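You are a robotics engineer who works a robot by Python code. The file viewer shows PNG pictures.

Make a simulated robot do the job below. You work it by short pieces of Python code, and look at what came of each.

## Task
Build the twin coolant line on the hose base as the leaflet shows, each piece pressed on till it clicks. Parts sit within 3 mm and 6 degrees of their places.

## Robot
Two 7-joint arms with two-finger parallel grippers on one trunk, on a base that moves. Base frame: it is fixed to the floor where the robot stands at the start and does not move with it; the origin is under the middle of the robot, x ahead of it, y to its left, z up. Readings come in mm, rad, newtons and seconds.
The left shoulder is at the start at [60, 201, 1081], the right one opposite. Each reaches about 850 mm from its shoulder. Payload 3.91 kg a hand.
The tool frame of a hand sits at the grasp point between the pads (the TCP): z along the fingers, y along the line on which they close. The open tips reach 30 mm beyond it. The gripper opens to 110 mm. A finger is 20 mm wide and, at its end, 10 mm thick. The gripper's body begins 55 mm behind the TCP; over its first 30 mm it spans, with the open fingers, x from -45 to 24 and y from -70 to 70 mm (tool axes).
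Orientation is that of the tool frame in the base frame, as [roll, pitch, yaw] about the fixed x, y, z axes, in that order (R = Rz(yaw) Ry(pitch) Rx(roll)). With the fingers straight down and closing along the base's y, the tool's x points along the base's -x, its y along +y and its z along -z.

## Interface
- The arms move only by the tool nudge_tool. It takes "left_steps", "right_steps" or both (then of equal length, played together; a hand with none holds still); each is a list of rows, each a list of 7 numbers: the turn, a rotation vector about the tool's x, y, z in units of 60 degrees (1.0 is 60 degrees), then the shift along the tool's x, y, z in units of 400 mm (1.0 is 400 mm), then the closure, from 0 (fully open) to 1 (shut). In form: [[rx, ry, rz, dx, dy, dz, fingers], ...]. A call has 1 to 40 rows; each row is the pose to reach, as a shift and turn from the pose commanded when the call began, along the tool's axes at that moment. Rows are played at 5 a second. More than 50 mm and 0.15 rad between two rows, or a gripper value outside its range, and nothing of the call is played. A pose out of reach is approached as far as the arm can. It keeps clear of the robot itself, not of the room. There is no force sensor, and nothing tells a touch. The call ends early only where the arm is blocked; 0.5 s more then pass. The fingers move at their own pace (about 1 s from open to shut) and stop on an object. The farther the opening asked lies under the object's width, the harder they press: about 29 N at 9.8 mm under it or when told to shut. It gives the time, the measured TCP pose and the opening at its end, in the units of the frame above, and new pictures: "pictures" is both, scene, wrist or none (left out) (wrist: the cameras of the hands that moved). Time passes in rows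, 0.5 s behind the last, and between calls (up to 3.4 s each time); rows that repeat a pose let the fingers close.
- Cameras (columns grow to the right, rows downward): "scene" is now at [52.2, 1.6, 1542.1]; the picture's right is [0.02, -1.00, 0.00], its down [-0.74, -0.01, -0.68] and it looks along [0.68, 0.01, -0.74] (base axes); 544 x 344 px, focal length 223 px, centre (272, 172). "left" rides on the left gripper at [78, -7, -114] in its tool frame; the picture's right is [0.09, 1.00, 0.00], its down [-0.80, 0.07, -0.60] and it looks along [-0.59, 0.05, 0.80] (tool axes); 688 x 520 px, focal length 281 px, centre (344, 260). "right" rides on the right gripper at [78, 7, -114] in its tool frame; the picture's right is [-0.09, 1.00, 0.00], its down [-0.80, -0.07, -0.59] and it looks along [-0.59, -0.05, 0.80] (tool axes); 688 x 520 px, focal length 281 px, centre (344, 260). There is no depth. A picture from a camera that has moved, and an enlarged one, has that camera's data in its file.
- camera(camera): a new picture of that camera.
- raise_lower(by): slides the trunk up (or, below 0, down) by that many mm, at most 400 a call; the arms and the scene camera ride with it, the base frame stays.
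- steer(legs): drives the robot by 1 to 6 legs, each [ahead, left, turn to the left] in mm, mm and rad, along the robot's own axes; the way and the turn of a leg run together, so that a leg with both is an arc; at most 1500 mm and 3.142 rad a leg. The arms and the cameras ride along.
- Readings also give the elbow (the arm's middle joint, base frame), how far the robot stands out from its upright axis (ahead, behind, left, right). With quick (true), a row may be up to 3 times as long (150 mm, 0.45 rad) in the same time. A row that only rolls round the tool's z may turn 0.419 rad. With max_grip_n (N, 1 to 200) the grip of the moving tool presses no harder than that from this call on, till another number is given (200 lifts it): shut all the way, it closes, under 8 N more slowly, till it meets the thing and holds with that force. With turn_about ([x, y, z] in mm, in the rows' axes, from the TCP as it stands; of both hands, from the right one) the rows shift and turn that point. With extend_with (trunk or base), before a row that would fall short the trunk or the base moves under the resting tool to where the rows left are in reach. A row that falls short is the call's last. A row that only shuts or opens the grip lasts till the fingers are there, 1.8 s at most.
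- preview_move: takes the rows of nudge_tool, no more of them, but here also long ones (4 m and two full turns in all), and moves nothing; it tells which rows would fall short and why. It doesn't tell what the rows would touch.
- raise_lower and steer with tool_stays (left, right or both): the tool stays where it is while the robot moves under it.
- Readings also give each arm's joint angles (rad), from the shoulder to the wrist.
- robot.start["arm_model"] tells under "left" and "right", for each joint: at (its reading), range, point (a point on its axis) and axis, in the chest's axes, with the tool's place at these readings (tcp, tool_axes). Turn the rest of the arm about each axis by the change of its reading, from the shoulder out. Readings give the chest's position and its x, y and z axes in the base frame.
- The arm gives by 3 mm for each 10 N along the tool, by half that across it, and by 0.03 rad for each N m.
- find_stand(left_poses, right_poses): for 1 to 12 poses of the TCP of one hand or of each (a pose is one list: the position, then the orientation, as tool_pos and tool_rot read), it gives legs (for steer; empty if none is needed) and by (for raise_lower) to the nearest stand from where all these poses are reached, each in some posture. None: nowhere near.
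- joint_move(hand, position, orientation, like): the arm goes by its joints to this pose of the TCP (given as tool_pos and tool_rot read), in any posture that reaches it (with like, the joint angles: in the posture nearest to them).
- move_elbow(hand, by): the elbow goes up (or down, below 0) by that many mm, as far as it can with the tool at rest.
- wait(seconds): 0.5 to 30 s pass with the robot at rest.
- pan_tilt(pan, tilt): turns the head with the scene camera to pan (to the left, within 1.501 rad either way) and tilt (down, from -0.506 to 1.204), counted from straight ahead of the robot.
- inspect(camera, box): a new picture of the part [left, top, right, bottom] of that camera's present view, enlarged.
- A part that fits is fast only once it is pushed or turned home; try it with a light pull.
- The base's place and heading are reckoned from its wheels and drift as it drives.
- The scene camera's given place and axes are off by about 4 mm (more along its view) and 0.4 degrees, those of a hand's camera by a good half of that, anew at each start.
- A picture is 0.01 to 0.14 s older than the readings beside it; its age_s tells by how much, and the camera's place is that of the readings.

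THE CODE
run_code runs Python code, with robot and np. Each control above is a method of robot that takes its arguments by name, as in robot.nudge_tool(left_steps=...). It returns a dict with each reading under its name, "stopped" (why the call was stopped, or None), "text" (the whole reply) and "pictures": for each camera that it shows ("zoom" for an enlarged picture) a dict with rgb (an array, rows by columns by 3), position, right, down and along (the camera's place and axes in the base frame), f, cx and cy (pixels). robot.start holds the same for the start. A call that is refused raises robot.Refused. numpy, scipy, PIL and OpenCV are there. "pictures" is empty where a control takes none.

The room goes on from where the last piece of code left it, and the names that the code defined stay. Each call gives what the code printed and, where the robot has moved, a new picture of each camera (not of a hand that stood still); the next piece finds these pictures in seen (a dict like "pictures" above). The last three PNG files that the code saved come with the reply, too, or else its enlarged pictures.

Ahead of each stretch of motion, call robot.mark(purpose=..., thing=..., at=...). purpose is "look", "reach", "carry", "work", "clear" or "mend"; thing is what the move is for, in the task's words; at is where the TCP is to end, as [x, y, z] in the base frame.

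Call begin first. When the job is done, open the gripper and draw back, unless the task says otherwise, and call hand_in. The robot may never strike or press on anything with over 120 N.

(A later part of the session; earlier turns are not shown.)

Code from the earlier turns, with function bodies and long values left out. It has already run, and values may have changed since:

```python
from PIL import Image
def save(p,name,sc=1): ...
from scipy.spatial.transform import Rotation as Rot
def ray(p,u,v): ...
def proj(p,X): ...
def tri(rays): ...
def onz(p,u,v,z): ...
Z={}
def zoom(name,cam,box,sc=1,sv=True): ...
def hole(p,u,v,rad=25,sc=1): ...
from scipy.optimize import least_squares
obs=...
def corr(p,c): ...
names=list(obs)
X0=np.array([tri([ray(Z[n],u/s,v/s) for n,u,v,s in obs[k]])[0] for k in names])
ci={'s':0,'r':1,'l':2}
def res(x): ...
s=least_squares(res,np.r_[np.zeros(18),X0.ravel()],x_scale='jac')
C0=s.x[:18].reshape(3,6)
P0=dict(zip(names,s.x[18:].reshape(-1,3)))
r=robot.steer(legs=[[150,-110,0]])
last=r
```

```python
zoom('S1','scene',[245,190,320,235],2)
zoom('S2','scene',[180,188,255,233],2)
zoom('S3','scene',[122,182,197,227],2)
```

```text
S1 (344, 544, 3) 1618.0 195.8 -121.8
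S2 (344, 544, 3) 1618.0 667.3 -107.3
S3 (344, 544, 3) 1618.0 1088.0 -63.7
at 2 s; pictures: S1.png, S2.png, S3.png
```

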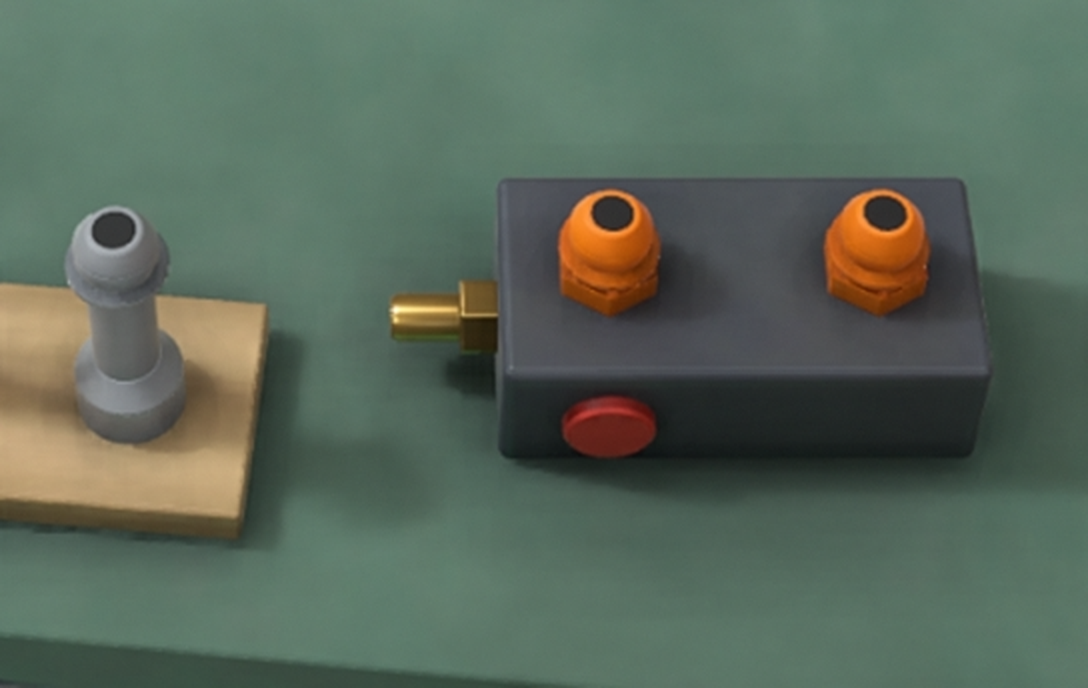

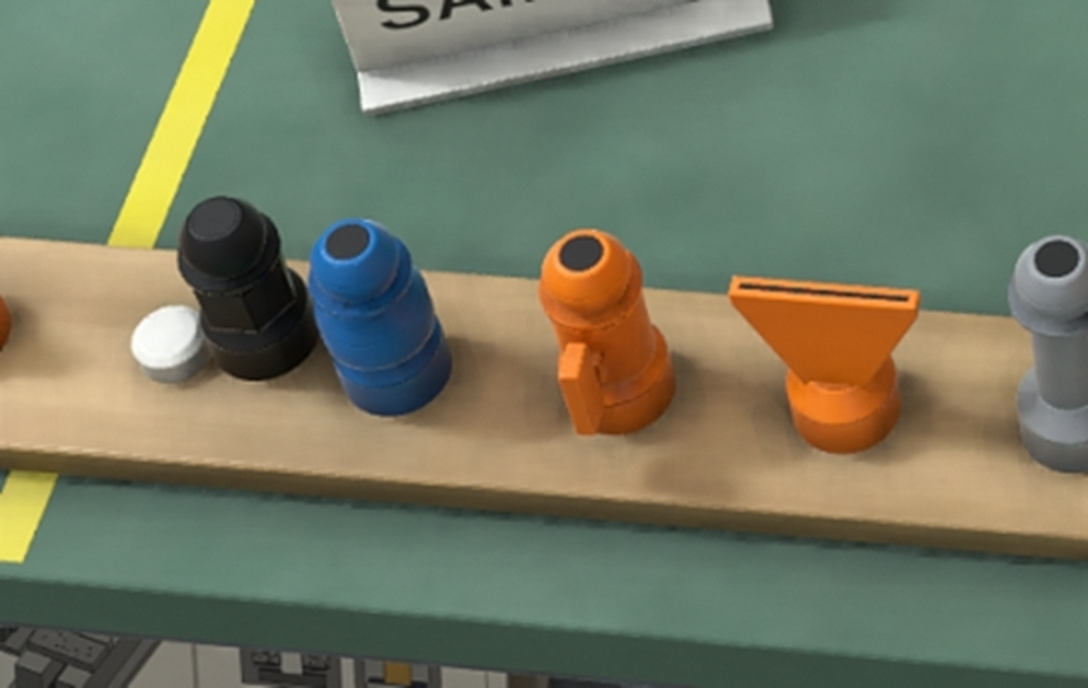

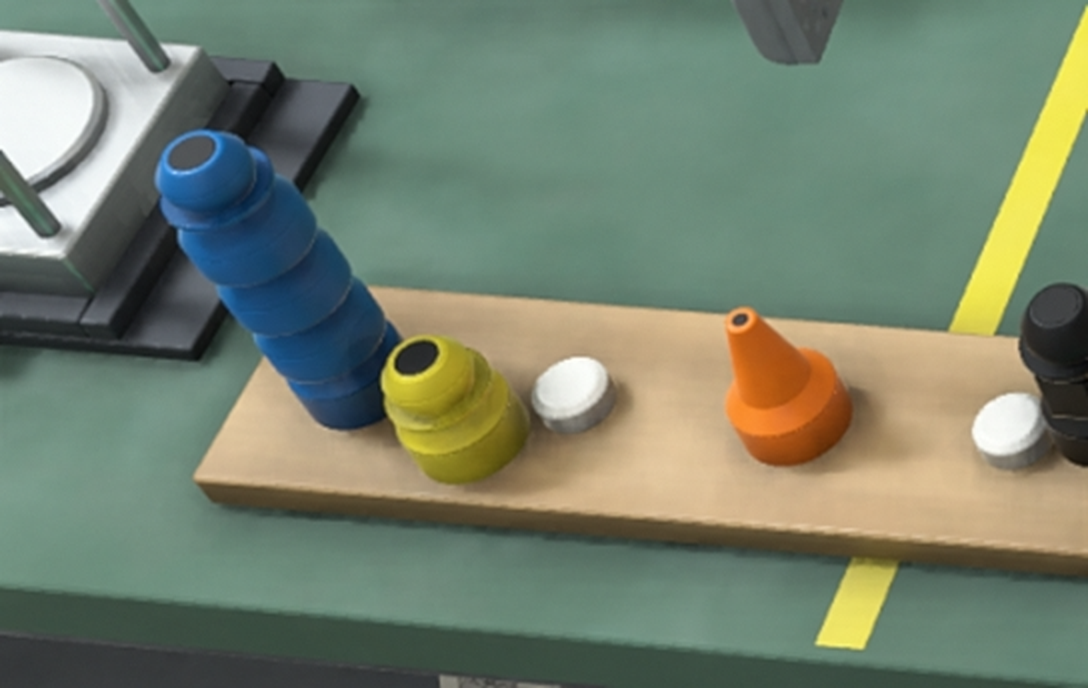

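```python
zoom('L1','left',[88,125,223,227],1.5)
zoom('L2','left',[230,135,365,237],1.5)
zoom('L3','left',[355,150,490,252],1.5)
```

```text
L1 (520, 688, 3) 1430.5 1304.7 688.1
L2 (520, 688, 3) 1430.5 581.0 637.1
L3 (520, 688, 3) 1430.5 -56.1 560.7
at 2 s; pictures: L1.png, L2.png, L3.png
```

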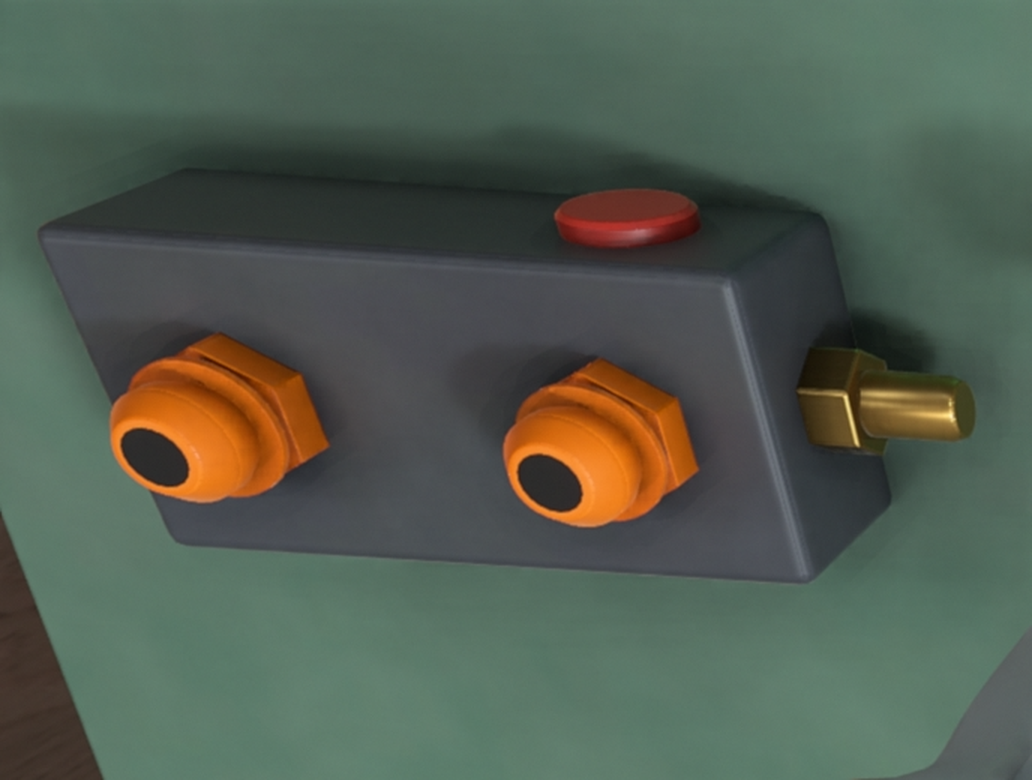

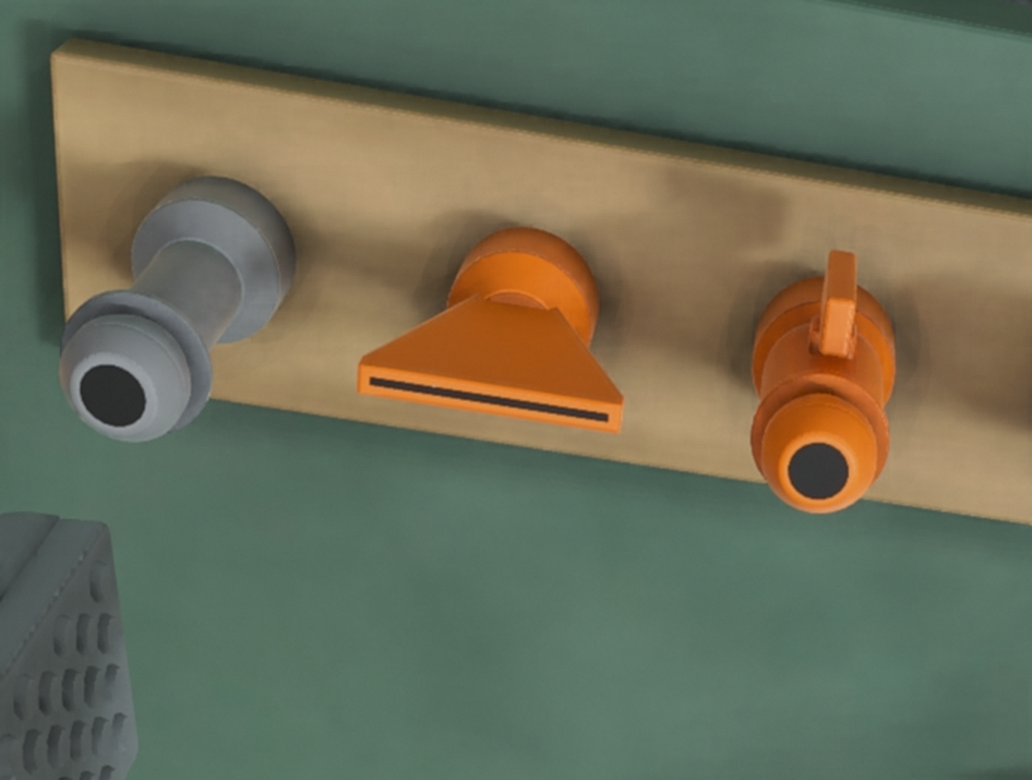

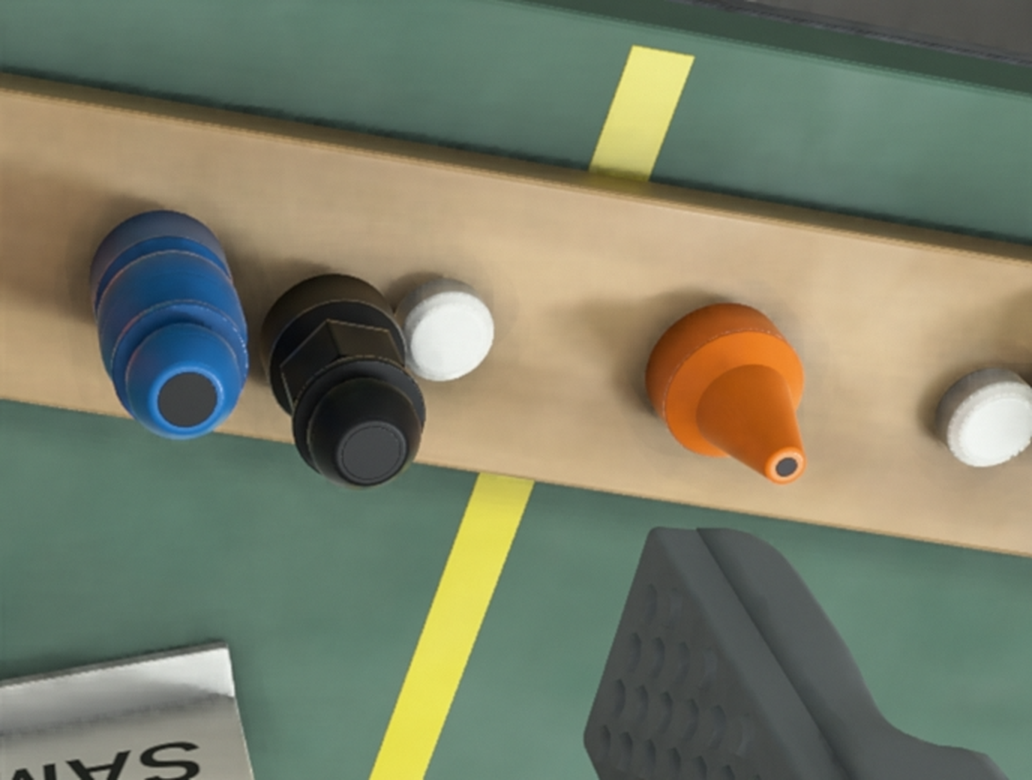

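```python
zoom('L4','left',[460,170,580,260],1.5)
zoom('R1','right',[335,145,470,247],1.5)
zoom('R2','right',[450,135,620,263],1.5)
```

```text
L4 (520, 688, 3) 1609.3 -665.1 518.0
R1 (520, 688, 3) 1430.5 45.9 586.2
R2 (520, 688, 3) 1136.0 -429.0 506.9
at 2 s; pictures: L4.png, R1.png, R2.png
```

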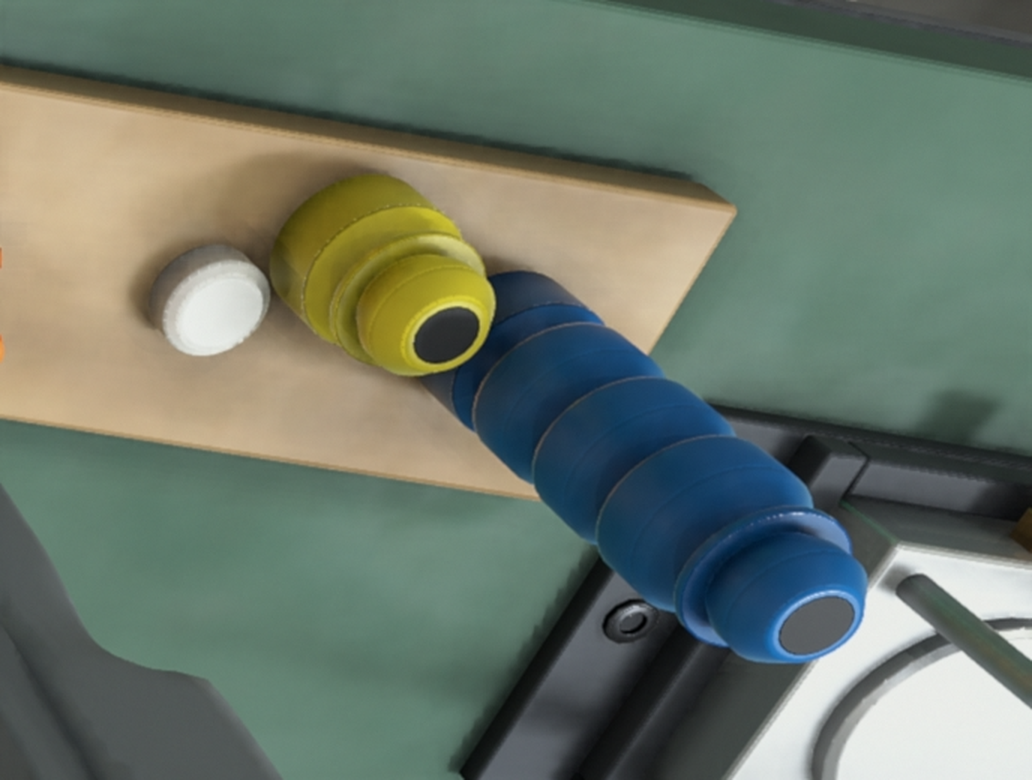

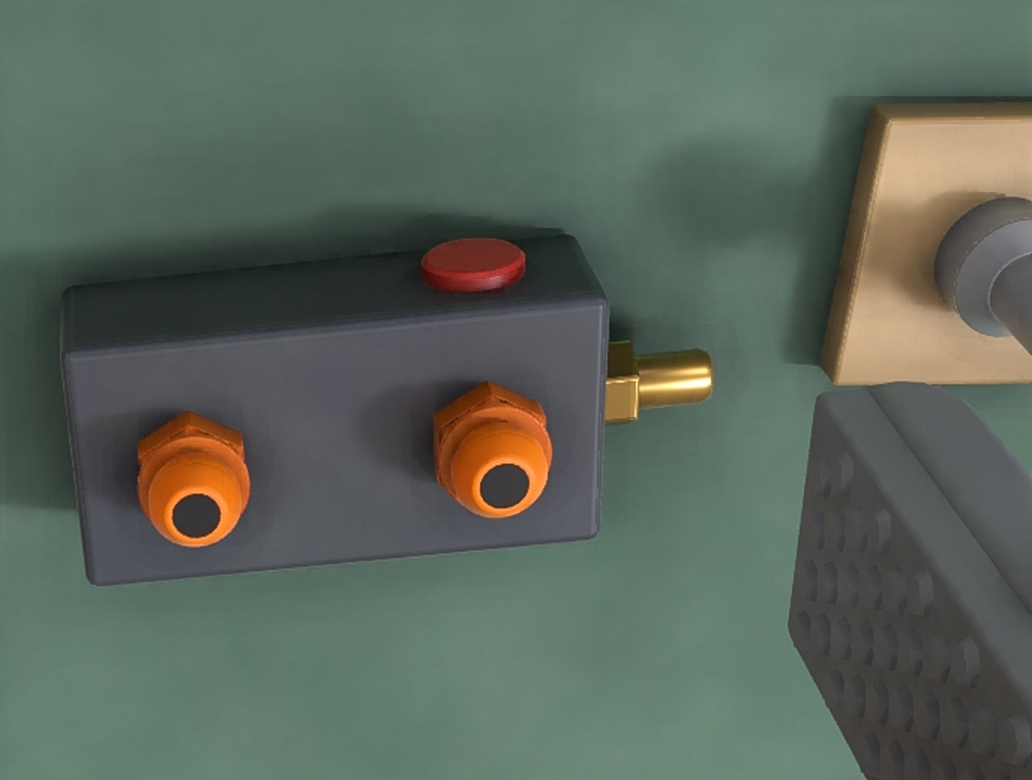

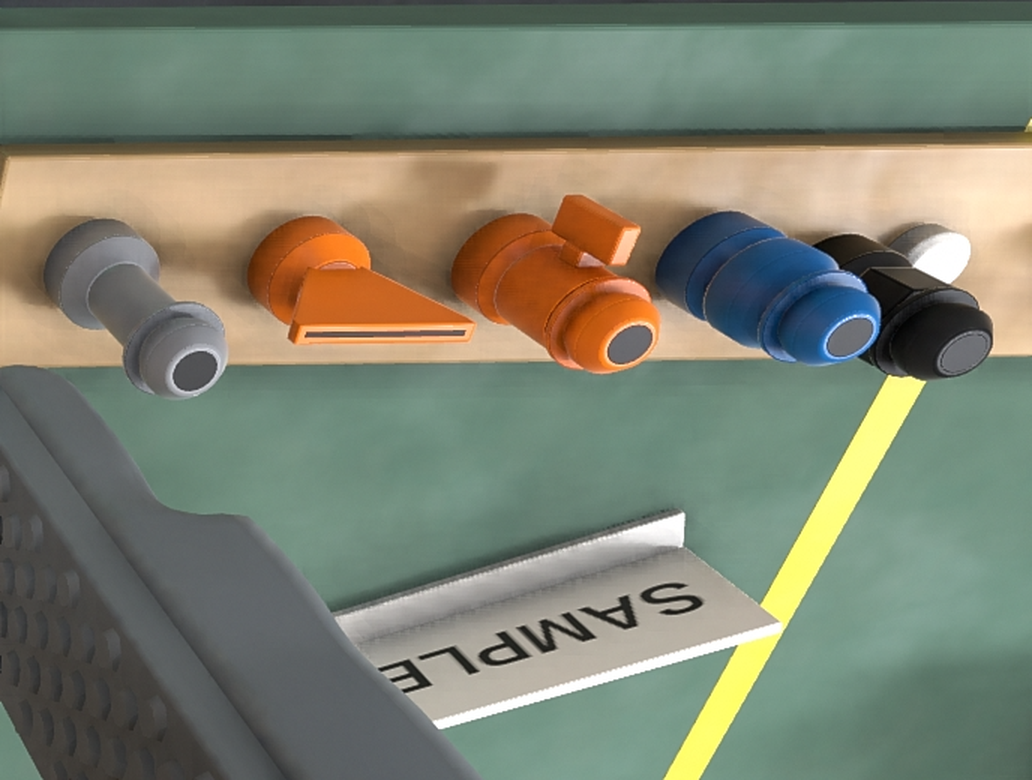

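```python
new={
'baseL':[('S1',612,213,2),('L1',549,483,1.5),('R1',504,486,1.5)],
'baseR':[('S1',885,213,2),('L1',155,457,1.5),('R1',196,516,1.5)],
'grey':[('S1',114,229,2),('L2',112,396,1.5),('R2',195,371,1.5)],
'valve':[('S2',580,253,2),('L2',818,470,1.5),('R2',631,344,1.5)],
'short':[('S2',347,241,2),('L3',187,400,1.5),('R2',849,337,1.5)],
'yellow':[('S3',416,357,2),('L4',446,335,1.5)],
'long':[('S3',191,153,2),('L4',817,625,1.5),('r2',906,539,1.5)],
}
for k,o in new.items():
    for n,u,v,s in o:
        a,b,ev=hole(Z[n],u,v,sc=s,rad=36); print(k,n,round(a*s-u,1),round(b*s-v,1),ev.round(1))
        obs.setdefault(k,[]).append((n,a*s,b*s,s))
man={'round':[('S3',740,319.5,2),('L3',787,466,1.5)],
'black':[('S2',214,219,2),('L3',371,452.5,1.5),('R2',963,352,1.5)],
'peg':[('S3',572,388,2),('L4',214,313,1.5)],
'slotL':[('S2',741,287,2),('L2',608,418,1.5),('R2',465,333,1.5),('s2',802,297,2)],
'slotR':[('S2',909,298,2),('L2',370,381,1.5),('R2',305,335,1.5),('s2',960,306,2)],
'tapeR':[('S3',865,648,2),('L3',633,45,1.5)],
'tapeL':[('S3',816,645,2),('L3',694,57,1.5)],
'boardL':[('S3',194,480,2),('L4',737,209,1.5),('r2',771,184,1.5),('l3',873,310,1.5)][:3],
'boardR':[('S1',239,518,2),('L2',52,56,1.5),('R1',884,121,1.5)],
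}
for k,o in man.items(): obs.setdefault(k,[]).extend(o)
for k in ['bTR','bTL','bBR','bBL','bTLrear','bTRrear','boardRrear']: obs.pop(k)
def camof(n): return {'s':0,'r':1,'l':2}[n[0].lower()]
def corrc(p,c):
    M=np.stack([p['right'],p['down'],p['along']],1)
    U,_,Vt=np.linalg.svd(M);M=U@Vt
    q=dict(p); q['position']=np.array(p['position'])+M@c[:3]
    M=M@Rot.from_rotvec(c[3:6]).as_matrix()
    q['right'],q['down'],q['along']=M.T
    return q
def shift(p,d):
    R=Rot.from_rotvec(d[3:]).as_matrix();q=dict(p);q['position']=R@p['position']+d[:3]
    for k in('right','down','along'): q[k]=R@p[k]
    return q
names=list(obs)
X0=np.array([tri([ray(Z[n],u/s,v/s) for n,u,v,s in obs[k]])[0] for k in names])
def res(x):
    C=x[:18].reshape(3,6);d=x[18:24];X=x[24:].reshape(-1,3);r=[];cache={}
    for k,P in zip(names,X):
        for n,u,v,s in obs[k]:
            if n not in cache:
                q=corrc(Z[n],C[camof(n)])
                cache[n]=shift(q,d) if n[0].islower() else q
            r+=list((proj(cache[n],P)-[u/s,v/s])/0.7)
    r+=list(C[0]/[3,3,4,.005,.005,.005])+list(C[1]/[1.5,1.5,2,.003,.003,.003])+list(C[2]/[1.5,1.5,2,.003,.003,.003])+list(d/[5,5,.7,.0007,.0007,.01])
    return np.array(r)
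s=least_squares(res,np.r_[np.zeros(24),X0.ravel()],x_scale='jac')
C0=s.x[:18].reshape(3,6);P0=dict(zip(names,s.x[24:].reshape(-1,3)))
np.set_printoptions(suppress=True,precision=4,linewidth=160)
print(C0,s.x[18:24], np.abs(s.fun[:-24]).max(), s.fun[:-24].std())
for k in names: print(k,P0[k].round(1))
```

```text
baseL S1 0.8 0.6 [17.9 21.5]
baseL L1 0.9 0.1 [32.3 48.2]
baseL R1 0.6 0.1 [29.3 34.1]
baseR S1 0.2 0.2 [17.4 21.7]
baseR L1 0.1 0.6 [30.9 51.6]
baseR R1 0.5 -0.1 [29.7 32.5]
grey S1 -0.2 1.1 [18.3 22.4]
grey L2 0.8 -0.4 [38.1 47.2]
grey R2 0.0 0.1 [23.6 32.1]
valve S2 1.3 0.5 [17.5 22.6]
valve L2 0.4 1.1 [38.  40.5]
valve R2 -1.1 0.7 [21.4 33.8]
short S2 0.9 1.0 [17. 23.]
short L3 0.3 -0.3 [36.5 40.5]
short R2 1.2 0.2 [20.8 34.6]
yellow S3 0.4 0.6 [15.3 23.9]
yellow L4 0.6 0.5 [32.6 47.7]
long S3 0.8 -0.1 [14.8 25.5]
long L4 -0.5 0.5 [33.4 55.5]
long r2 -0.8 0.1 [18.7 39.6]
[[ 3.0131  1.4373 -6.7233  0.0004  0.0023  0.0016]
 [ 1.264  -1.22   -0.9549 -0.0056 -0.0036 -0.0009]
 [-0.8104  1.5866  2.1014  0.0088  0.0074 -0.    ]] [-0.5727  1.6204 -0.8795  0.0002  0.001  -0.0025] 2.520770107818992 0.8582496783403947
baseL [ 642.5 -158.6  903.2]
baseR [ 644.5 -224.4  901.9]
grey [621.1 -41.8 924.9]
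yellow [632.5 317.2 894.2]
round [639.4 238.9 902.1]
valve [628.7  70.9 913.6]
short [632.5 127.2 911.3]
black [641.7 162.1 906.2]
peg [644.1 295.  865. ]
boardR [590.  -70.  849.1]
tapeR [583.6 209.9 845.6]
tapeL [584.8 222.2 844.9]
long [648.  351.2 953.7]
slotL [626.3  34.6 904.1]
slotR [623.7  -5.6 903.7]
boardL [619.9 382.  858.3]
at 2 s; pictures: none, as the robot has not moved
```

```python
def run_ba(pv=(0.4,0.0015),kd=0.0,fs=0.0,verbose=True):
    views=sorted({n[0] for k in names for n,_,_,_ in obs[k]})
    nv=len(views)
    def res(x):
        C=x[:18].reshape(3,6);d=x[18:24];K=x[24:27];F=x[27:30];V=x[30:30+6*nv].reshape(nv,6);X=x[30+6*nv:].reshape(-1,3);r=[];cache={}
        for k,P in zip(names,X):
            for n,u,v,s in obs[k]:
                if n not in cache:
                    q=corrc(Z[n],C[camof(n)]+V[views.index(n[0])])
                    cache[n]=shift(q,d) if n[0].islower() else q
                q=cache[n];uv=proj(q,P);c=np.array([q['cx'],q['cy']]);m=(uv-c)/q['f']
                uv=c+q['f']*m*(1+K[camof(n)]*(m@m)+F[camof(n)])
                r+=list((uv-[u/s,v/s])/0.5)
        global nres; nres=len(r)
        r+=list(C[0]/[3,3,4,.005,.005,.005])+list(C[1]/[1.5,1.5,2,.003,.003,.003])+list(C[2]/[1.5,1.5,2,.003,.003,.003])+list(d/[5,5,.3,.0003,.0003,.01])
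        r+=list(K/max(kd,1e-7))+list(F/max(fs,1e-7))+list((V/([pv[0]]*3+[pv[1]]*3)).ravel())
        return np.array(r)
    s=least_squares(res,np.r_[np.zeros(30+6*nv),X0.ravel()],x_scale='jac')
    x=s.x;P=dict(zip(names,x[30+6*nv:].reshape(-1,3)))
    print('cost',2*s.cost,'obs',(s.fun[:nres]**2).sum(),nres-3*len(names))
    if verbose:
        print(x[:18].reshape(3,6),x[18:24],x[24:30]);print(views);print(x[30:30+6*nv].reshape(nv,6))
        for k in names: print(k,P[k].round(1))
    return P,x
_=run_ba((0.4,0.0015))
_=run_ba((0.4,0.0015),kd=0.02,fs=0.01)
```

```text
cost 91.84393012136721 obs 73.18107313065288 104
[[ 2.726  -0.8951 -5.7771 -0.0014  0.0035  0.0018]
 [ 1.1423  0.1271  1.7683 -0.0027 -0.0016 -0.0003]
 [-0.3377 -0.3775 -0.4678  0.0023  0.0022  0.0006]] [ 0.9341 -0.9678 -0.0598 -0.0001  0.0001  0.0002] [-0. -0.  0. -0.  0.  0.]
['L', 'R', 'S', 'l', 'r', 's']
[[-0.226   0.2321 -0.338  -0.001  -0.0008  0.0002]
 [ 0.3945 -0.24    0.3446  0.0003  0.0008  0.0002]
 [ 0.1578 -0.0337 -0.1274  0.0002  0.0003 -0.0002]
 [ 0.202  -0.259   0.3193  0.0016  0.0014 -0.0001]
 [-0.3133  0.249  -0.2738 -0.0009 -0.0012 -0.0003]
 [-0.1094  0.0178  0.0696 -0.0003 -0.      0.0004]]
baseL [ 639.7 -158.8  909.4]
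baseR [ 641.2 -223.4  909. ]
grey [619.6 -43.3 929.2]
yellow [634.  316.2 894.4]
round [640.3 237.3 903. ]
valve [627.8  69.  917. ]
short [632.  125.2 914.1]
black [641.4 160.1 908.8]
peg [645.6 293.9 865.3]
boardR [588.7 -71.1 854.5]
tapeR [584.4 208.1 846.8]
tapeL [585.7 220.4 845.9]
long [648.9 349.6 954.6]
slotL [625.3  32.8 907.8]
slotR [622.5  -7.2 907.8]
boardL [621.7 381.2 858. ]
cost 86.30816772635384 obs 70.86769305192578 104
[[ 2.5524 -0.8474 -2.4183 -0.0017  0.0037  0.0019]
 [ 0.6179  0.16    1.0001 -0.0027 -0.0009 -0.0004]
 [ 0.1138 -0.3782 -0.448   0.0023  0.0017  0.0007]] [ 0.5813 -0.0594 -0.0541 -0.0001  0.0001 -0.0004] [ 0.0022  0.0017  0.0044 -0.0026  0.0048  0.0039]
['L', 'R', 'S', 'l', 'r', 's']
[[-0.2798  0.2437 -0.1877 -0.0011 -0.0003  0.0004]
 [ 0.3922 -0.2341  0.3054  0.0001  0.0011  0.0001]
 [ 0.1167 -0.0209 -0.2331  0.0002  0.0001 -0.0001]
 [ 0.2878 -0.2705  0.1698  0.0016  0.0007 -0.0003]
 [-0.3483  0.2455 -0.2654 -0.0008 -0.0014 -0.0002]
 [-0.0714  0.0058  0.2089 -0.0003  0.0002  0.0003]]
baseL [ 641.4 -158.7  906.8]
baseR [ 643.1 -223.5  905.9]
grey [620.9 -42.9 927.1]
yellow [635.8 317.3 891.8]
round [641.9 238.2 900.6]
valve [629.1  69.5 914.9]
short [633.3 125.8 912. ]
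black [642.8 160.8 906.6]
peg [647.4 294.8 862.6]
boardR [590.2 -70.8 851.9]
tapeR [585.8 208.9 844.4]
tapeL [587.2 221.3 843.4]
long [650.6 350.5 952.3]
slotL [626.6  33.3 905.7]
slotR [623.7  -6.8 905.7]
boardL [623.7 382.5 855. ]
at 2 s; pictures: none, as the robot has not moved
```

```python
R0=np.diag([-1.,1,-1])
def Rz(deg): return Rot.from_euler('z',deg,degrees=True).as_matrix()
def RY(deg): return Rz(deg)@R0
def meas(r,h): return np.array(r[h+'_tool_pos'],float), Rot.from_euler('xyz',r[h+'_tool_rot']).as_matrix()
CMD={h:[*meas(last,h),0.0] for h in('left','right')}
def clo(w): return float(np.clip(1-w/110.,0,1))
def torows(h,traj):
    p0,Rc,_=CMD[h]
    return [[*map(float,Rot.from_matrix(Rc.T@R).as_rotvec()/(np.pi/3)),*map(float,Rc.T@(p-p0)/400),float(g)] for p,R,g in traj]
def ease(t,a=0.3):
    # trapezoid speed profile
    t=np.clip(t,0,1);v=1/(1-a)
    return np.where(t<a,v*t*t/(2*a),np.where(t>1-a,1-v*(1-t)**2/(2*a),v*(t-a/2)))
def path(h,pts,R=None,g=None,n=None,vmax=42,wmax=0.135,rr=(0,1),gr=(0,1),blend=40,start=None):
    p0,Rc,g0=start or CMD[h]
    R=Rc if R is None else R; g=g0 if g is None else g
    W=[p0]+[np.array(p,float) for p in pts]
    D=[W[0]]
    for i in range(1,len(W)-1):
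        a,b,c=W[i-1],W[i],W[i+1]
        la,lc=np.linalg.norm(b-a),np.linalg.norm(c-b);ra=min(blend,la*(.5 if i>1 else .6));rc=min(blend,lc*(.5 if i<len(W)-2 else .6))
        A=b+(a-b)*ra/la;Cc=b+(c-b)*rc/lc
        for t in np.linspace(0,1,12): D.append((1-t)**2*A+2*t*(1-t)*b+t*t*Cc)
    D.append(W[-1]);D=np.array(D);S=np.r_[0,np.cumsum(np.linalg.norm(np.diff(D,axis=0),axis=1))]
    rv=Rot.from_matrix(R@Rc.T).as_rotvec()
    def mk(n):
        out=[]
        for s in ease(np.arange(1,n+1)/n):
            p=np.array([np.interp(s*S[-1],S,D[:,j]) for j in range(3)])
            fr=np.clip((s-rr[0])/(rr[1]-rr[0]),0,1);fg=np.clip((s-gr[0])/(gr[1]-gr[0]),0,1)
            out.append((p,Rot.from_rotvec(rv*fr).as_matrix()@Rc,g0+(g-g0)*fg))
        return out
    if n: return mk(n)
    for n in range(2,41):
        o=mk(n);q=[(p0,Rc,g0)]+o
        if all(np.linalg.norm(b[0]-a[0])<=vmax and Rot.from_matrix(a[1].T@b[1]).magnitude()<=wmax for a,b in zip(q,q[1:])): return o
    raise Exception('too long')
def play(left=None,right=None,pics='none',**kw):
    global last
    a={}
    if left: a['left_steps']=torows('left',left)
    if right: a['right_steps']=torows('right',right)
    r=robot.nudge_tool(pictures=pics,**a,**kw); last=r
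    for h,t in(('left',left),('right',right)):
        if t:
            CMD[h]=list(t[-1]);p,R=meas(r,h)
            print(h,'t',r['time'],'pos',p,'err',(p-CMD[h][0]).round(1),'rot err deg',np.degrees(Rot.from_matrix(R@CMD[h][1].T).as_rotvec()).round(2),'w',r[h+'_gripper_width'],'chest',r['chest position'])
    if r['stopped']: print('STOPPED',r['stopped'],r['text'])
    return r
Rr=Rz(60)@Rot.from_euler('y',-48,degrees=True).as_matrix()@R0
print(Rr)
tl=path('left',[[641,160,975]],RY(-90),clo(52))
tr=path('right',[[520,-400,1120]],Rr,0.0,n=len(tl))
print(len(tl))
print(robot.preview_move(left_steps=torows('left',tl),right_steps=torows('right',tr))['text'])
```

```text
[[-0.3346 -0.866   0.3716]
 [-0.5795  0.5     0.6436]
 [-0.7431  0.     -0.6691]]
17
every row is in reach
at 2 s; pictures: scene
```

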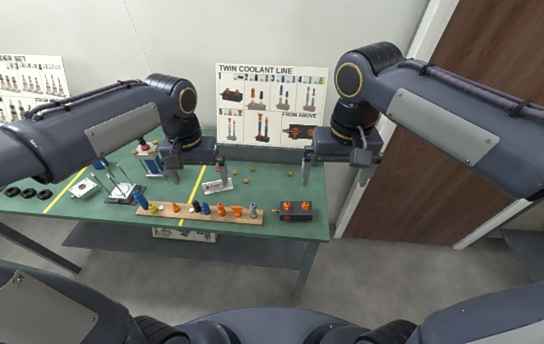

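```python
robot.mark(purpose='reach',thing='black piece',at=[641,160,975])
r=play(tl,tr); print(r['text'])
```

```text
left t 6.3 pos [640.9 159.3 976.4] err [-0.1 -0.7  1.4] rot err deg [ 0.17 -0.21  0.01] w 53.0 chest [152.9, -110.4, 1081.1]
right t 6.3 pos [ 519.8 -400.8 1120.7] err [-0.2 -0.8  0.7] rot err deg [ 0.09  0.02 -0.2 ] w 109.9 chest [152.9, -110.4, 1081.1]
time: 6.3
left_tool_pos: [640.9, 159.3, 976.4]
left_tool_rot: [3.138, -0.003, 1.571]
left_gripper_width: 53.0
left_joint angles: [0.154, 0.527, 0.117, 1.641, -0.49, 1.009, -1.354]
left_elbow: [380.0, 214.5, 1344.9]
right_tool_pos: [519.8, -400.8, 1120.7]
right_tool_rot: [3.14, 0.839, -2.099]
right_gripper_width: 109.9
right_joint angles: [-0.161, -0.099, -0.675, 1.957, 0.524, 1.155, -1.822]
right_elbow: [178.4, -434.2, 1391.7]
left joints allow a turn about the tool's z of: [1.92, -5.585]
right joints allow a turn about the tool's z of: [4.887, -1.222]
trunk travel left (down, up): [-525.0, 65.0]
robot x, y, heading: [151.0, -107.5, -0.002]
stands out: [545.0, 287.0, 393.0, 485.0]
chest position: [152.9, -110.4, 1081.1]
chest axes: [[1.0, 0.0005, -0.0014], [-0.0005, 1.0, 0.0002], [0.0014, -0.0002, 1.0]]
head pan, tilt: [0.019, 0.826]
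at 6 s; pictures: scene, right, left
```

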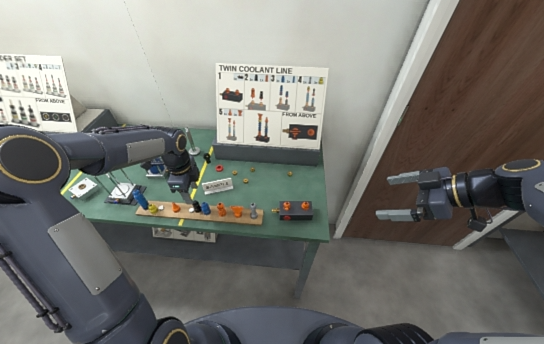

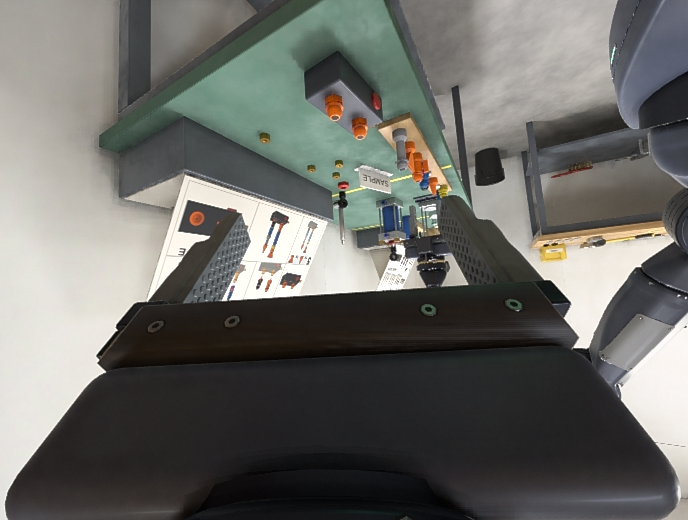

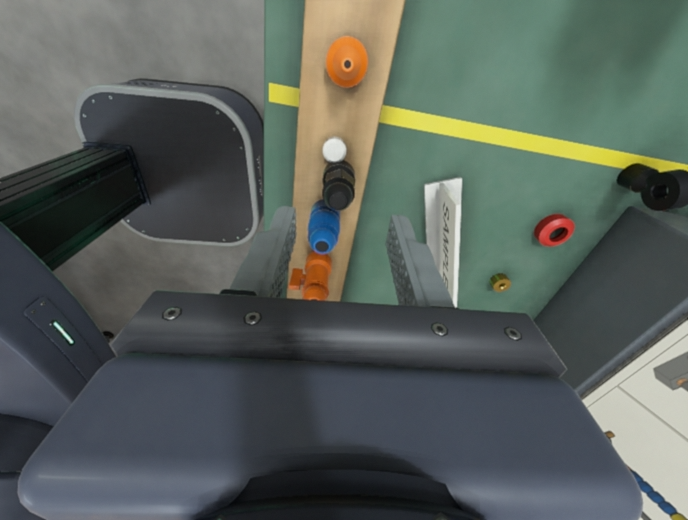

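```python
VIEW={}  # picture name -> (camera index, view id, tool pose)
def zv(name,cam,box,sc=1.5,sv=True,flip=False):
    p=robot.inspect(camera=cam,box=list(map(int,box)))['pictures']['zoom'];Z[name]=p
    VIEW[name]=({'scene':0,'right':1,'left':2}[cam],(cam,)+tuple(np.round(p['position'],1)),meas(last,cam) if cam!='scene' else None)
    if sv:
        im=Image.fromarray(p['rgb']);im=im.resize((int(im.width*sc),int(im.height*sc)),Image.LANCZOS)
        if flip: im=im.rotate(180)
        im.save(name+'.png')
    return p
zv('a1','left',[262,130,432,258])
zv('a2','left',[262,25,412,138])
zv('a3','right',[295,70,430,172])
```

```text
at 6 s; pictures: a1.png, a2.png, a3.png
```

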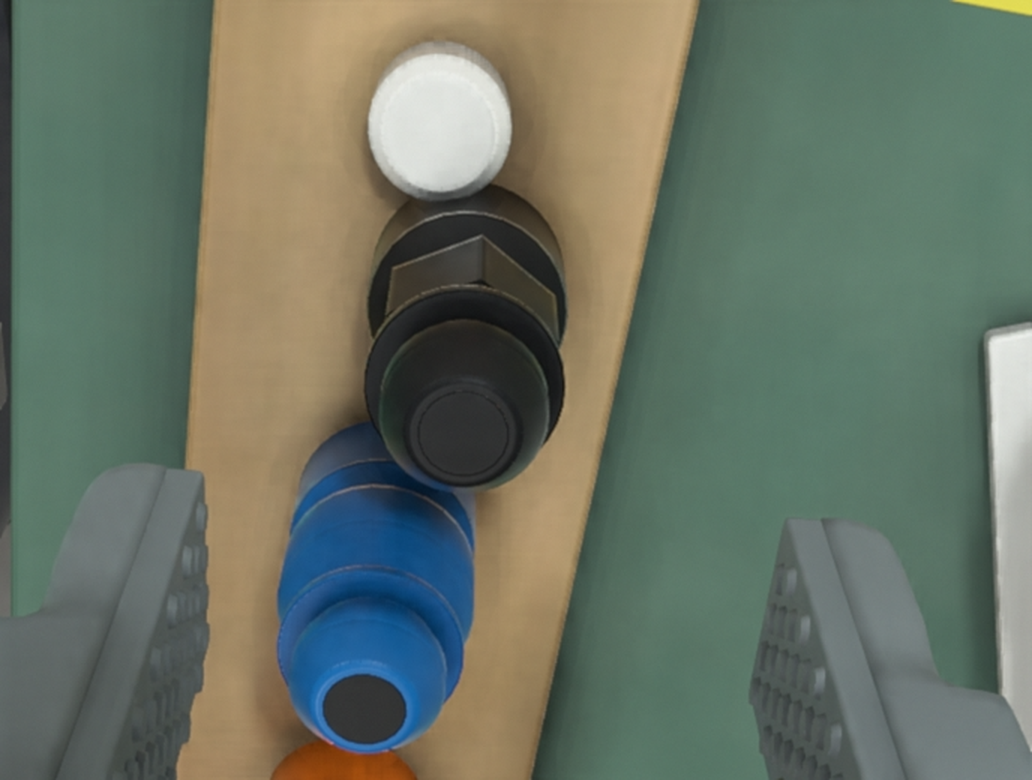

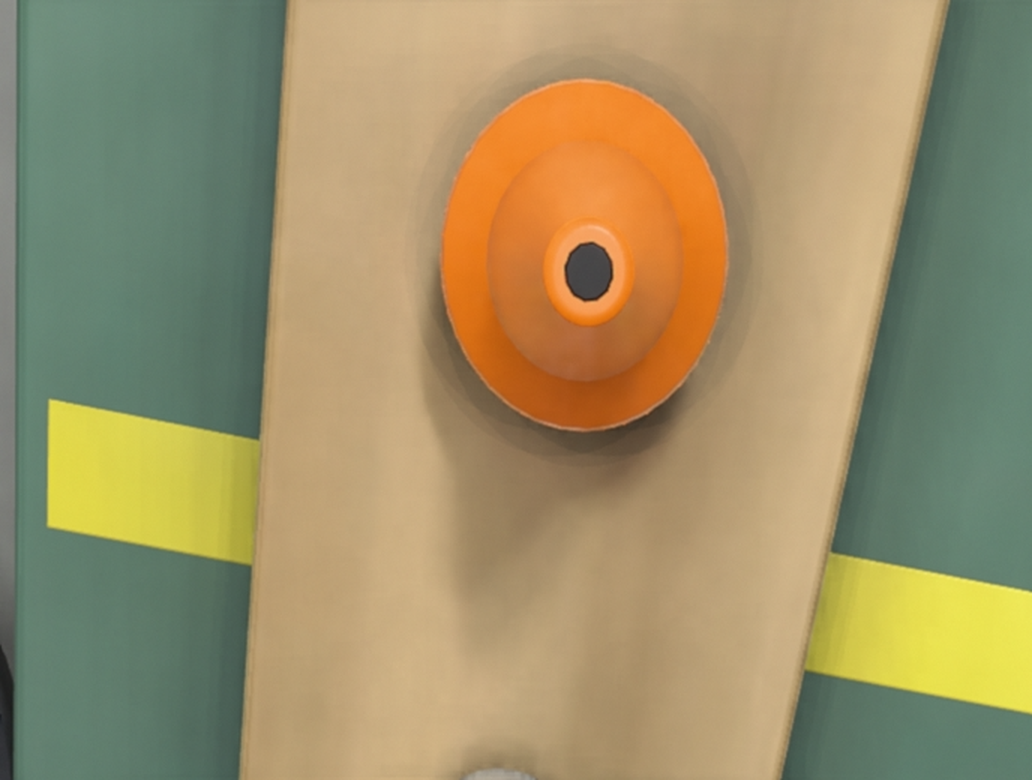

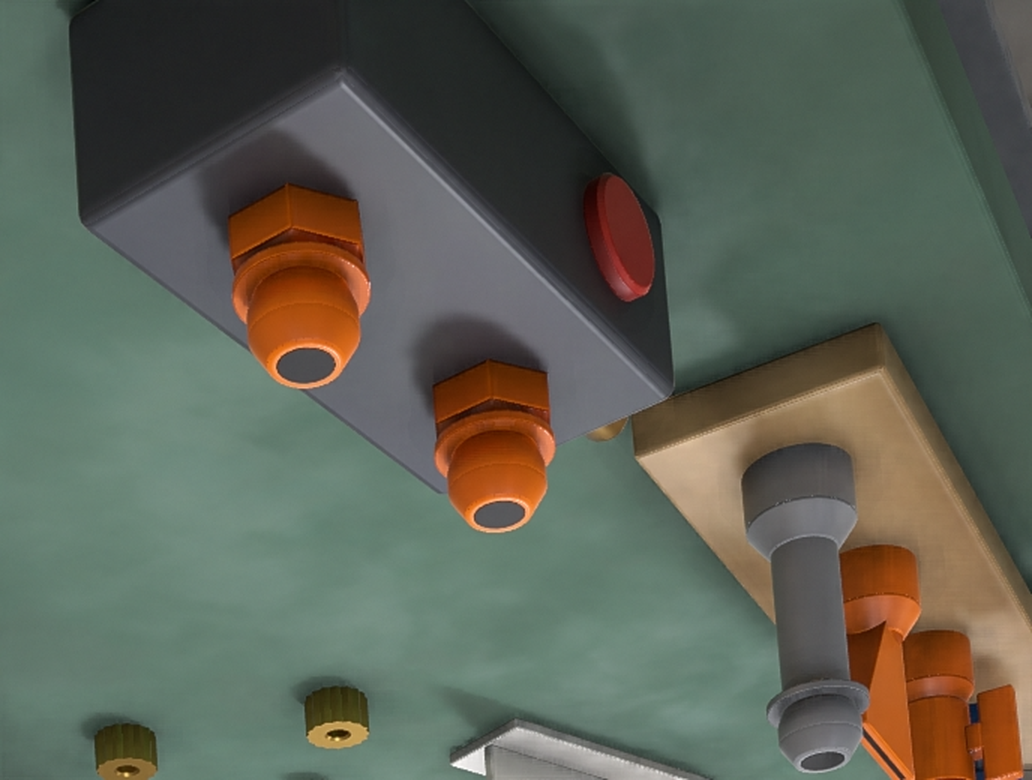

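```python
for n in list(Z):
    if n not in VIEW and len(n)==2 and n[0] in 'srlSRL':
        VIEW[n]=(camof(n),n[0],None)
def addh(k,n,u,v,s=1.5,rad=60,auto=True):
    if auto:
        a,b,ev=hole(Z[n],u,v,sc=s,rad=rad); print(k,n,round(a*s-u,1),round(b*s-v,1),ev.round(1))
        if np.hypot(a*s-u,b*s-v)<4: u,v=a*s,b*s
    obs.setdefault(k,[]); obs[k]=[o for o in obs[k] if o[0]!=n]+[(n,u,v,s)]
addh('short','a1',364,709);addh('black','a1',463,435,auto=False);addh('round','a2',589,272)
addh('baseR','a3',306,365);addh('baseL','a3',500,514);addh('grey','a3',822,761,rad=20)
addh('tapeL','a2',49,400,auto=False);addh('tapeR','a2',48,526,auto=False);addh('boardR','a3',883,370,auto=False)
Ltool=(np.array([558.3,71.5,1142.6]),Rot.from_euler('xyz',[3.141,-0.003,-3.14]).as_matrix())
# nominal camera in tool frame
def camtool(p,T):
    t,R=T;q=dict(p);q['position']=R.T@(p['position']-t)
    for k in('right','down','along'): q[k]=R.T@p[k]
    return q
qa=camtool(Z['a1'],VIEW['a1'][2]);qb=camtool(Z['L2'],Ltool)
for q in(qa,qb): print([q[k].round(4) for k in('position','right','down','along')])
for n,q,u,v in[('a1',qa,203,472),('a1',qa,788,519),('L2',qb,105,523),('L3',camtool(Z['L3'],Ltool),652,529)]:
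    print(n,onz(q,u/1.5,v/1.5,30))
```

```text
short a1 0.6 0.3 [46.7 56.1]
round a2 -0.1 -0.1 [32.6 39.8]
baseR a3 0.0 0.6 [23.9 39.6]
baseL a3 -0.4 0.7 [18.  34.9]
grey a3 0.9 0.2 [11.2 29.6]
[array([  77.2415,   -7.6777, -113.1971]), array([ 0.0864,  0.9962, -0.0009]), array([-0.8009,  0.0689, -0.5947]), array([-0.5924,  0.0522,  0.8039])]
[array([  77.6482,   -6.4102, -112.4714]), array([0.0871, 0.9962, 0.0008]), array([-0.8013,  0.0705, -0.5941]), array([-0.5918,  0.0511,  0.8045])]
a1 [  5.6482 -28.4967  30.    ]
a1 [ 5.5248 25.9228 30.    ]
L2 [  6.5116 -55.5982  30.    ]
L3 [ 6.4409 54.7633 30.    ]
at 6 s; pictures: none, as the robot has not moved
```

```python
def mount(sgn):
    c,s_=np.cos(np.radians(5)),np.sin(np.radians(5));a=np.radians(36.45)
    right=np.array([sgn*s_,c,0]);rad=np.array([c,-sgn*s_,0])
    along=-rad*np.sin(a)+np.array([0,0,np.cos(a)]);down=np.cross(along,right)
    return dict(position=np.array([77.7,-6.8*sgn,-113.6]),right=right,down=down,along=along)
MT={2:mount(1),1:mount(-1)}
print(MT[2])
for n in('L1','L2','L3','L4'): VIEW[n]=(2,'L',Ltool)
def base_pic(n):
    p=Z[n];c,vid,T=VIEW[n]
    if T is None: return p
    q=dict(p);t,R=T;m=MT[c]
    q['position']=(p['position']+t+R@m['position'])/2
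    for k in('right','down','along'): q[k]=(p[k]+R@m[k])/2
    return q
def toolpic(n,C=None):
    q=dict(Z[n]);q.update(MT[VIEW[n][0]]);return corrc(q,(CC if C is None else C)[VIEW[n][0]])
tips=[('a1',203,472,-53),('a1',788,519,53),('L2',105,523,-110),('L3',652,529,110)]
PP=dict(P0)
def BA(verbose=True,same=(('baseL','baseR'),('tapeL','tapeR'),('slotL','slotR'),('boardL','boardR'))):
    global CC,PP,VV,DD
    names=[k for k in obs if len(obs[k])>1]
    views=list(dict.fromkeys(VIEW[o[0]][1] for k in names for o in obs[k]));nv=len(views)
    B={o[0]:base_pic(o[0]) for k in names for o in obs[k]}
    X0=np.array([PP[k] if k in PP else tri([ray(Z[n],u/s,v/s) for n,u,v,s in obs[k]])[0] for k in names])
    def res(x):
        global nres
        C=x[:18].reshape(3,6);d=x[18:24];ft=x[24:27];V=x[27:27+6*nv].reshape(nv,6);X=x[27+6*nv:].reshape(-1,3);r=[];cache={}
        for k,P in zip(names,X):
            for n,u,v,s in obs[k]:
                if n not in cache:
                    c,vid,T=VIEW[n];q=corrc(B[n],C[c]+V[views.index(vid)])
                    cache[n]=shift(q,d) if vid in('s','r','l') else q
                r+=list((proj(cache[n],P)-[u/s,v/s])/(1.2 if k[:4] in('boar','tape','peg') else 0.6))
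        nres=len(r)
        for n,u,v,w in tips:
            r+=list((proj(toolpic(n,C),[ft[0],np.sign(w)*(abs(w)/2+ft[1]),ft[2]])-[u/1.5,v/1.5])/2.5)
        r+=list((ft-[7,0,30])/[3,1,.5])
        for a,b in same: r.append((X[names.index(a),2]-X[names.index(b),2])/(0.2 if a!='boardL' else 0.7))
        r+=list(C[0]/[3,3,4,.005,.005,.005])+list(C[1]/[1.5,1.5,2,.003,.003,.003])+list(C[2]/[1.5,1.5,2,.003,.003,.003])+list(d/[5,5,.3,.0003,.0003,.01])
        r+=list((V/([.45]*3+[.0015]*3)).ravel())
        return np.array(r)
    s=least_squares(res,np.r_[np.zeros(24),7,0,30,np.zeros(6*nv),X0.ravel()],x_scale='jac');x=s.x
    CC=x[:18].reshape(3,6);DD=x[18:24];PP=dict(zip(names,x[27+6*nv:].reshape(-1,3)));VV=dict(zip(views,x[27:27+6*nv].reshape(nv,6)))
    sd=np.sqrt(np.diag(np.linalg.inv(s.jac.T@s.jac)))[27+6*nv:].reshape(-1,3)
    print('cost',2*s.cost,'obs',(s.fun[:nres]**2).sum(),nres-3*len(names));print(CC,x[24:27])
    if verbose:
        for k,e in zip(names,sd): print(k,PP[k].round(1),e.round(1))
def wp(n):
    c,vid,T=VIEW[n];q=corrc(base_pic(n),CC[c]+VV.get(vid,0))
    return shift(q,DD) if vid in('s','r','l') else q
BA()
```

```text
{'position': array([  77.7,   -6.8, -113.6]), 'right': array([0.0872, 0.9962, 0.    ]), 'down': array([-0.8013,  0.0701, -0.5941]), 'along': array([-0.5919,  0.0518,  0.8044])}
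cost 74.9169398291487 obs 43.37251140713607 122
[[ 1.3846 -0.3861 -5.4083 -0.0018  0.0039  0.0012]
 [ 2.7277 -0.2866 -0.1195 -0.0003 -0.0025 -0.0011]
 [ 0.5812 -1.6121 -3.0071  0.0027  0.001   0.0001]] [ 8.8868  1.0369 29.9402]
baseL [ 635.3 -157.4  914.2] [0.6 0.6 0.9]
baseR [ 636.6 -221.3  914.2] [0.6 0.7 0.9]
grey [615.6 -42.9 933.4] [0.5 0.5 0.9]
yellow [630.2 314.1 898.2] [0.7 0.9 1.2]
round [636.5 235.8 906.8] [0.5 0.7 1. ]
valve [623.8  68.6 921.2] [0.5 0.5 0.9]
short [628.  124.4 918.2] [0.5 0.5 0.9]
black [637.3 159.  913. ] [0.5 0.5 1. ]
peg [641.6 291.8 869.4] [0.8 1.  1.4]
boardR [584.3 -70.4 861.1] [0.6 0.6 1. ]
tapeR [580.9 206.8 850.9] [0.5 0.6 1.1]
tapeL [581.8 218.6 850.9] [0.5 0.7 1.1]
long [645.  347.3 958. ] [0.8 1.2 1.2]
slotL [621.2  32.7 912.3] [0.5 0.5 0.9]
slotR [618.4  -7.  912.3] [0.5 0.5 0.9]
boardL [618.3 379.2 861.3] [0.8 1.3 1.2]
at 6 s; pictures: none, as the robot has not moved
```

```python
def axis_meas(q,P,u,v,s=1.5,ax=np.array([0,0,1.])):
    # silhouette point -> (height relative to P, radius)
    o,d=ray(q,u/s,v/s);n=np.cross(d,ax);n/=np.linalg.norm(n);r=(o-P)@n
    t=np.linalg.lstsq(np.stack([d,-ax],1),P+r*n-o,rcond=None)[0]
    return round(t[1],1),round(r,1)
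def front_meas(q,P,u,v,rad,s=1.5):
    o,d=ray(q,u/s,v/s);a=d[:2]@d[:2];b=2*d[:2]@(o-P)[:2];c=(o-P)[:2]@(o-P)[:2]-rad**2
    t=(-b-np.sqrt(b*b-4*a*c))/(2*a);return round((o+t*d-P)[2],1)
q=wp('a3')
for nm,pts in[('grey',[(742,490),(853,472),(744,535),(857,512),(772,580),(841,570),(767,718),(869,703),(777,742),(863,730)]),('baseR',[(232,300),(371,285),(247,330),(360,318),(270,370),(343,362)])]:
    print(nm,[axis_meas(q,PP[nm],*p) for p in pts])
print('grey bottom',front_meas(q,PP['grey'],796,444,13),'socket top',front_meas(q,PP['grey'],800,497,13),'stem start',front_meas(q,PP['grey'],804,537,8.5),'collar',front_meas(q,PP['grey'],816,679,12),front_meas(q,PP['grey'],816,684,12))
print('base collar',front_meas(q,PP['baseR'],298,242,12),front_meas(q,PP['baseR'],298,249,12),'ball',front_meas(q,PP['baseR'],302,302,10),'hex',front_meas(q,PP['baseR'],288,183,13),front_meas(q,PP['baseR'],290,228,13))
q=wp('a2');print('round',[np.linalg.norm(onz(q,u/1.5,v/1.5,876)[:2]-PP['round'][:2]).round(1) for u,v in[(442,260),(728,255),(585,80),(585,431)]])
q=wp('a1');print('black',[axis_meas(q,PP['black'],*p) for p in[(368,300),(566,300),(364,388),(565,388),(381,400),(548,400)]])
print('short',[axis_meas(q,PP['short'],*p) for p in[(278,600),(473,600),(275,650),(464,655)]])
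hx=[onz(q,u/1.5,v/1.5,880) for u,v in[(391,268),(483,235),(556,295)]]
for h in hx: d=h-PP['black'];print(d.round(1),np.degrees(np.arctan2(d[1],d[0])).round(1),np.hypot(*d[:2]))
d=PP['baseL']-PP['baseR'];print('base yaw',np.degrees(np.arctan2(-d[0],d[1])))
d=PP['slotL']-PP['slotR'];print('slot yaw',np.degrees(np.arctan2(-d[0],d[1])))
```

```text
grey [(np.float64(-70.1), np.float64(13.3)), (np.float64(-69.4), np.float64(-12.8)), (np.float64(-58.7), np.float64(13.7)), (np.float64(-59.4), np.float64(-12.9)), (np.float64(-46.5), np.float64(8.1)), (np.float64(-45.9), np.float64(-8.0)), (np.float64(-12.7), np.float64(12.0)), (np.float64(-12.3), np.float64(-11.7)), (np.float64(-6.4), np.float64(10.1)), (np.float64(-6.0), np.float64(-9.8))]
baseR [(np.float64(-12.6), np.float64(12.1)), (np.float64(-13.8), np.float64(-12.1)), (np.float64(-7.0), np.float64(9.9)), (np.float64(-7.9), np.float64(-9.9)), (np.float64(0.4), np.float64(6.3)), (np.float64(-0.2), np.float64(-6.4))]
grey bottom -71.8 socket top -58.8 stem start -51.3 collar -15.0 -13.8
base collar -14.4 -13.2 ball -5.0 hex -24.4 -16.4
round [np.float64(12.9), np.float64(13.2), np.float64(13.1), np.float64(13.1)]
black [(np.float64(-35.5), np.float64(12.8)), (np.float64(-37.8), np.float64(-13.1)), (np.float64(-8.1), np.float64(11.7)), (np.float64(-9.9), np.float64(-11.9)), (np.float64(-6.2), np.float64(9.5)), (np.float64(-7.6), np.float64(-9.8))]
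short [(np.float64(-21.3), np.float64(12.8)), (np.float64(-27.1), np.float64(-13.0)), (np.float64(-9.3), np.float64(12.0)), (np.float64(-13.2), np.float64(-11.9))]
[ -9.9   6.7 -33. ] 146.0 11.949886892681196
[  1.2  11.8 -33. ] 84.0 11.863471111692856
[ 11.1   5.  -33. ] 24.3 12.174119363394752
base yaw 1.118997757230325
slot yaw -4.095271925713058
at 6 s; pictures: none, as the robot has not moved
```

```python
OFF=np.array([-0.1,-0.6,1.2])
tgt=np.array([*PP['black'][:2],894.0])
robot.mark(purpose='reach',thing='black piece',at=tgt.round(1).tolist())
t=path('left',[np.r_[tgt[:2],945]-OFF,tgt-OFF],RY(-96),clo(44),vmax=18,rr=(0,.4),gr=(0,.5),blend=15)
t+=[t[-1],(t[-1][0],t[-1][1],1.0)]
r=play(t)
zv('b1','left',[255,150,445,294])
zv('b2','scene',[165,180,235,224],2)
```

```text
left t 9.0 pos [635.7 159.1 894.1] err [-1.7 -0.5  1.3] rot err deg [ 0.22 -0.06 -0.18] w 25.2 chest [153.0, -110.3, 1081.1]
at 9 s; pictures: scene, left, b1.png, b2.png
```

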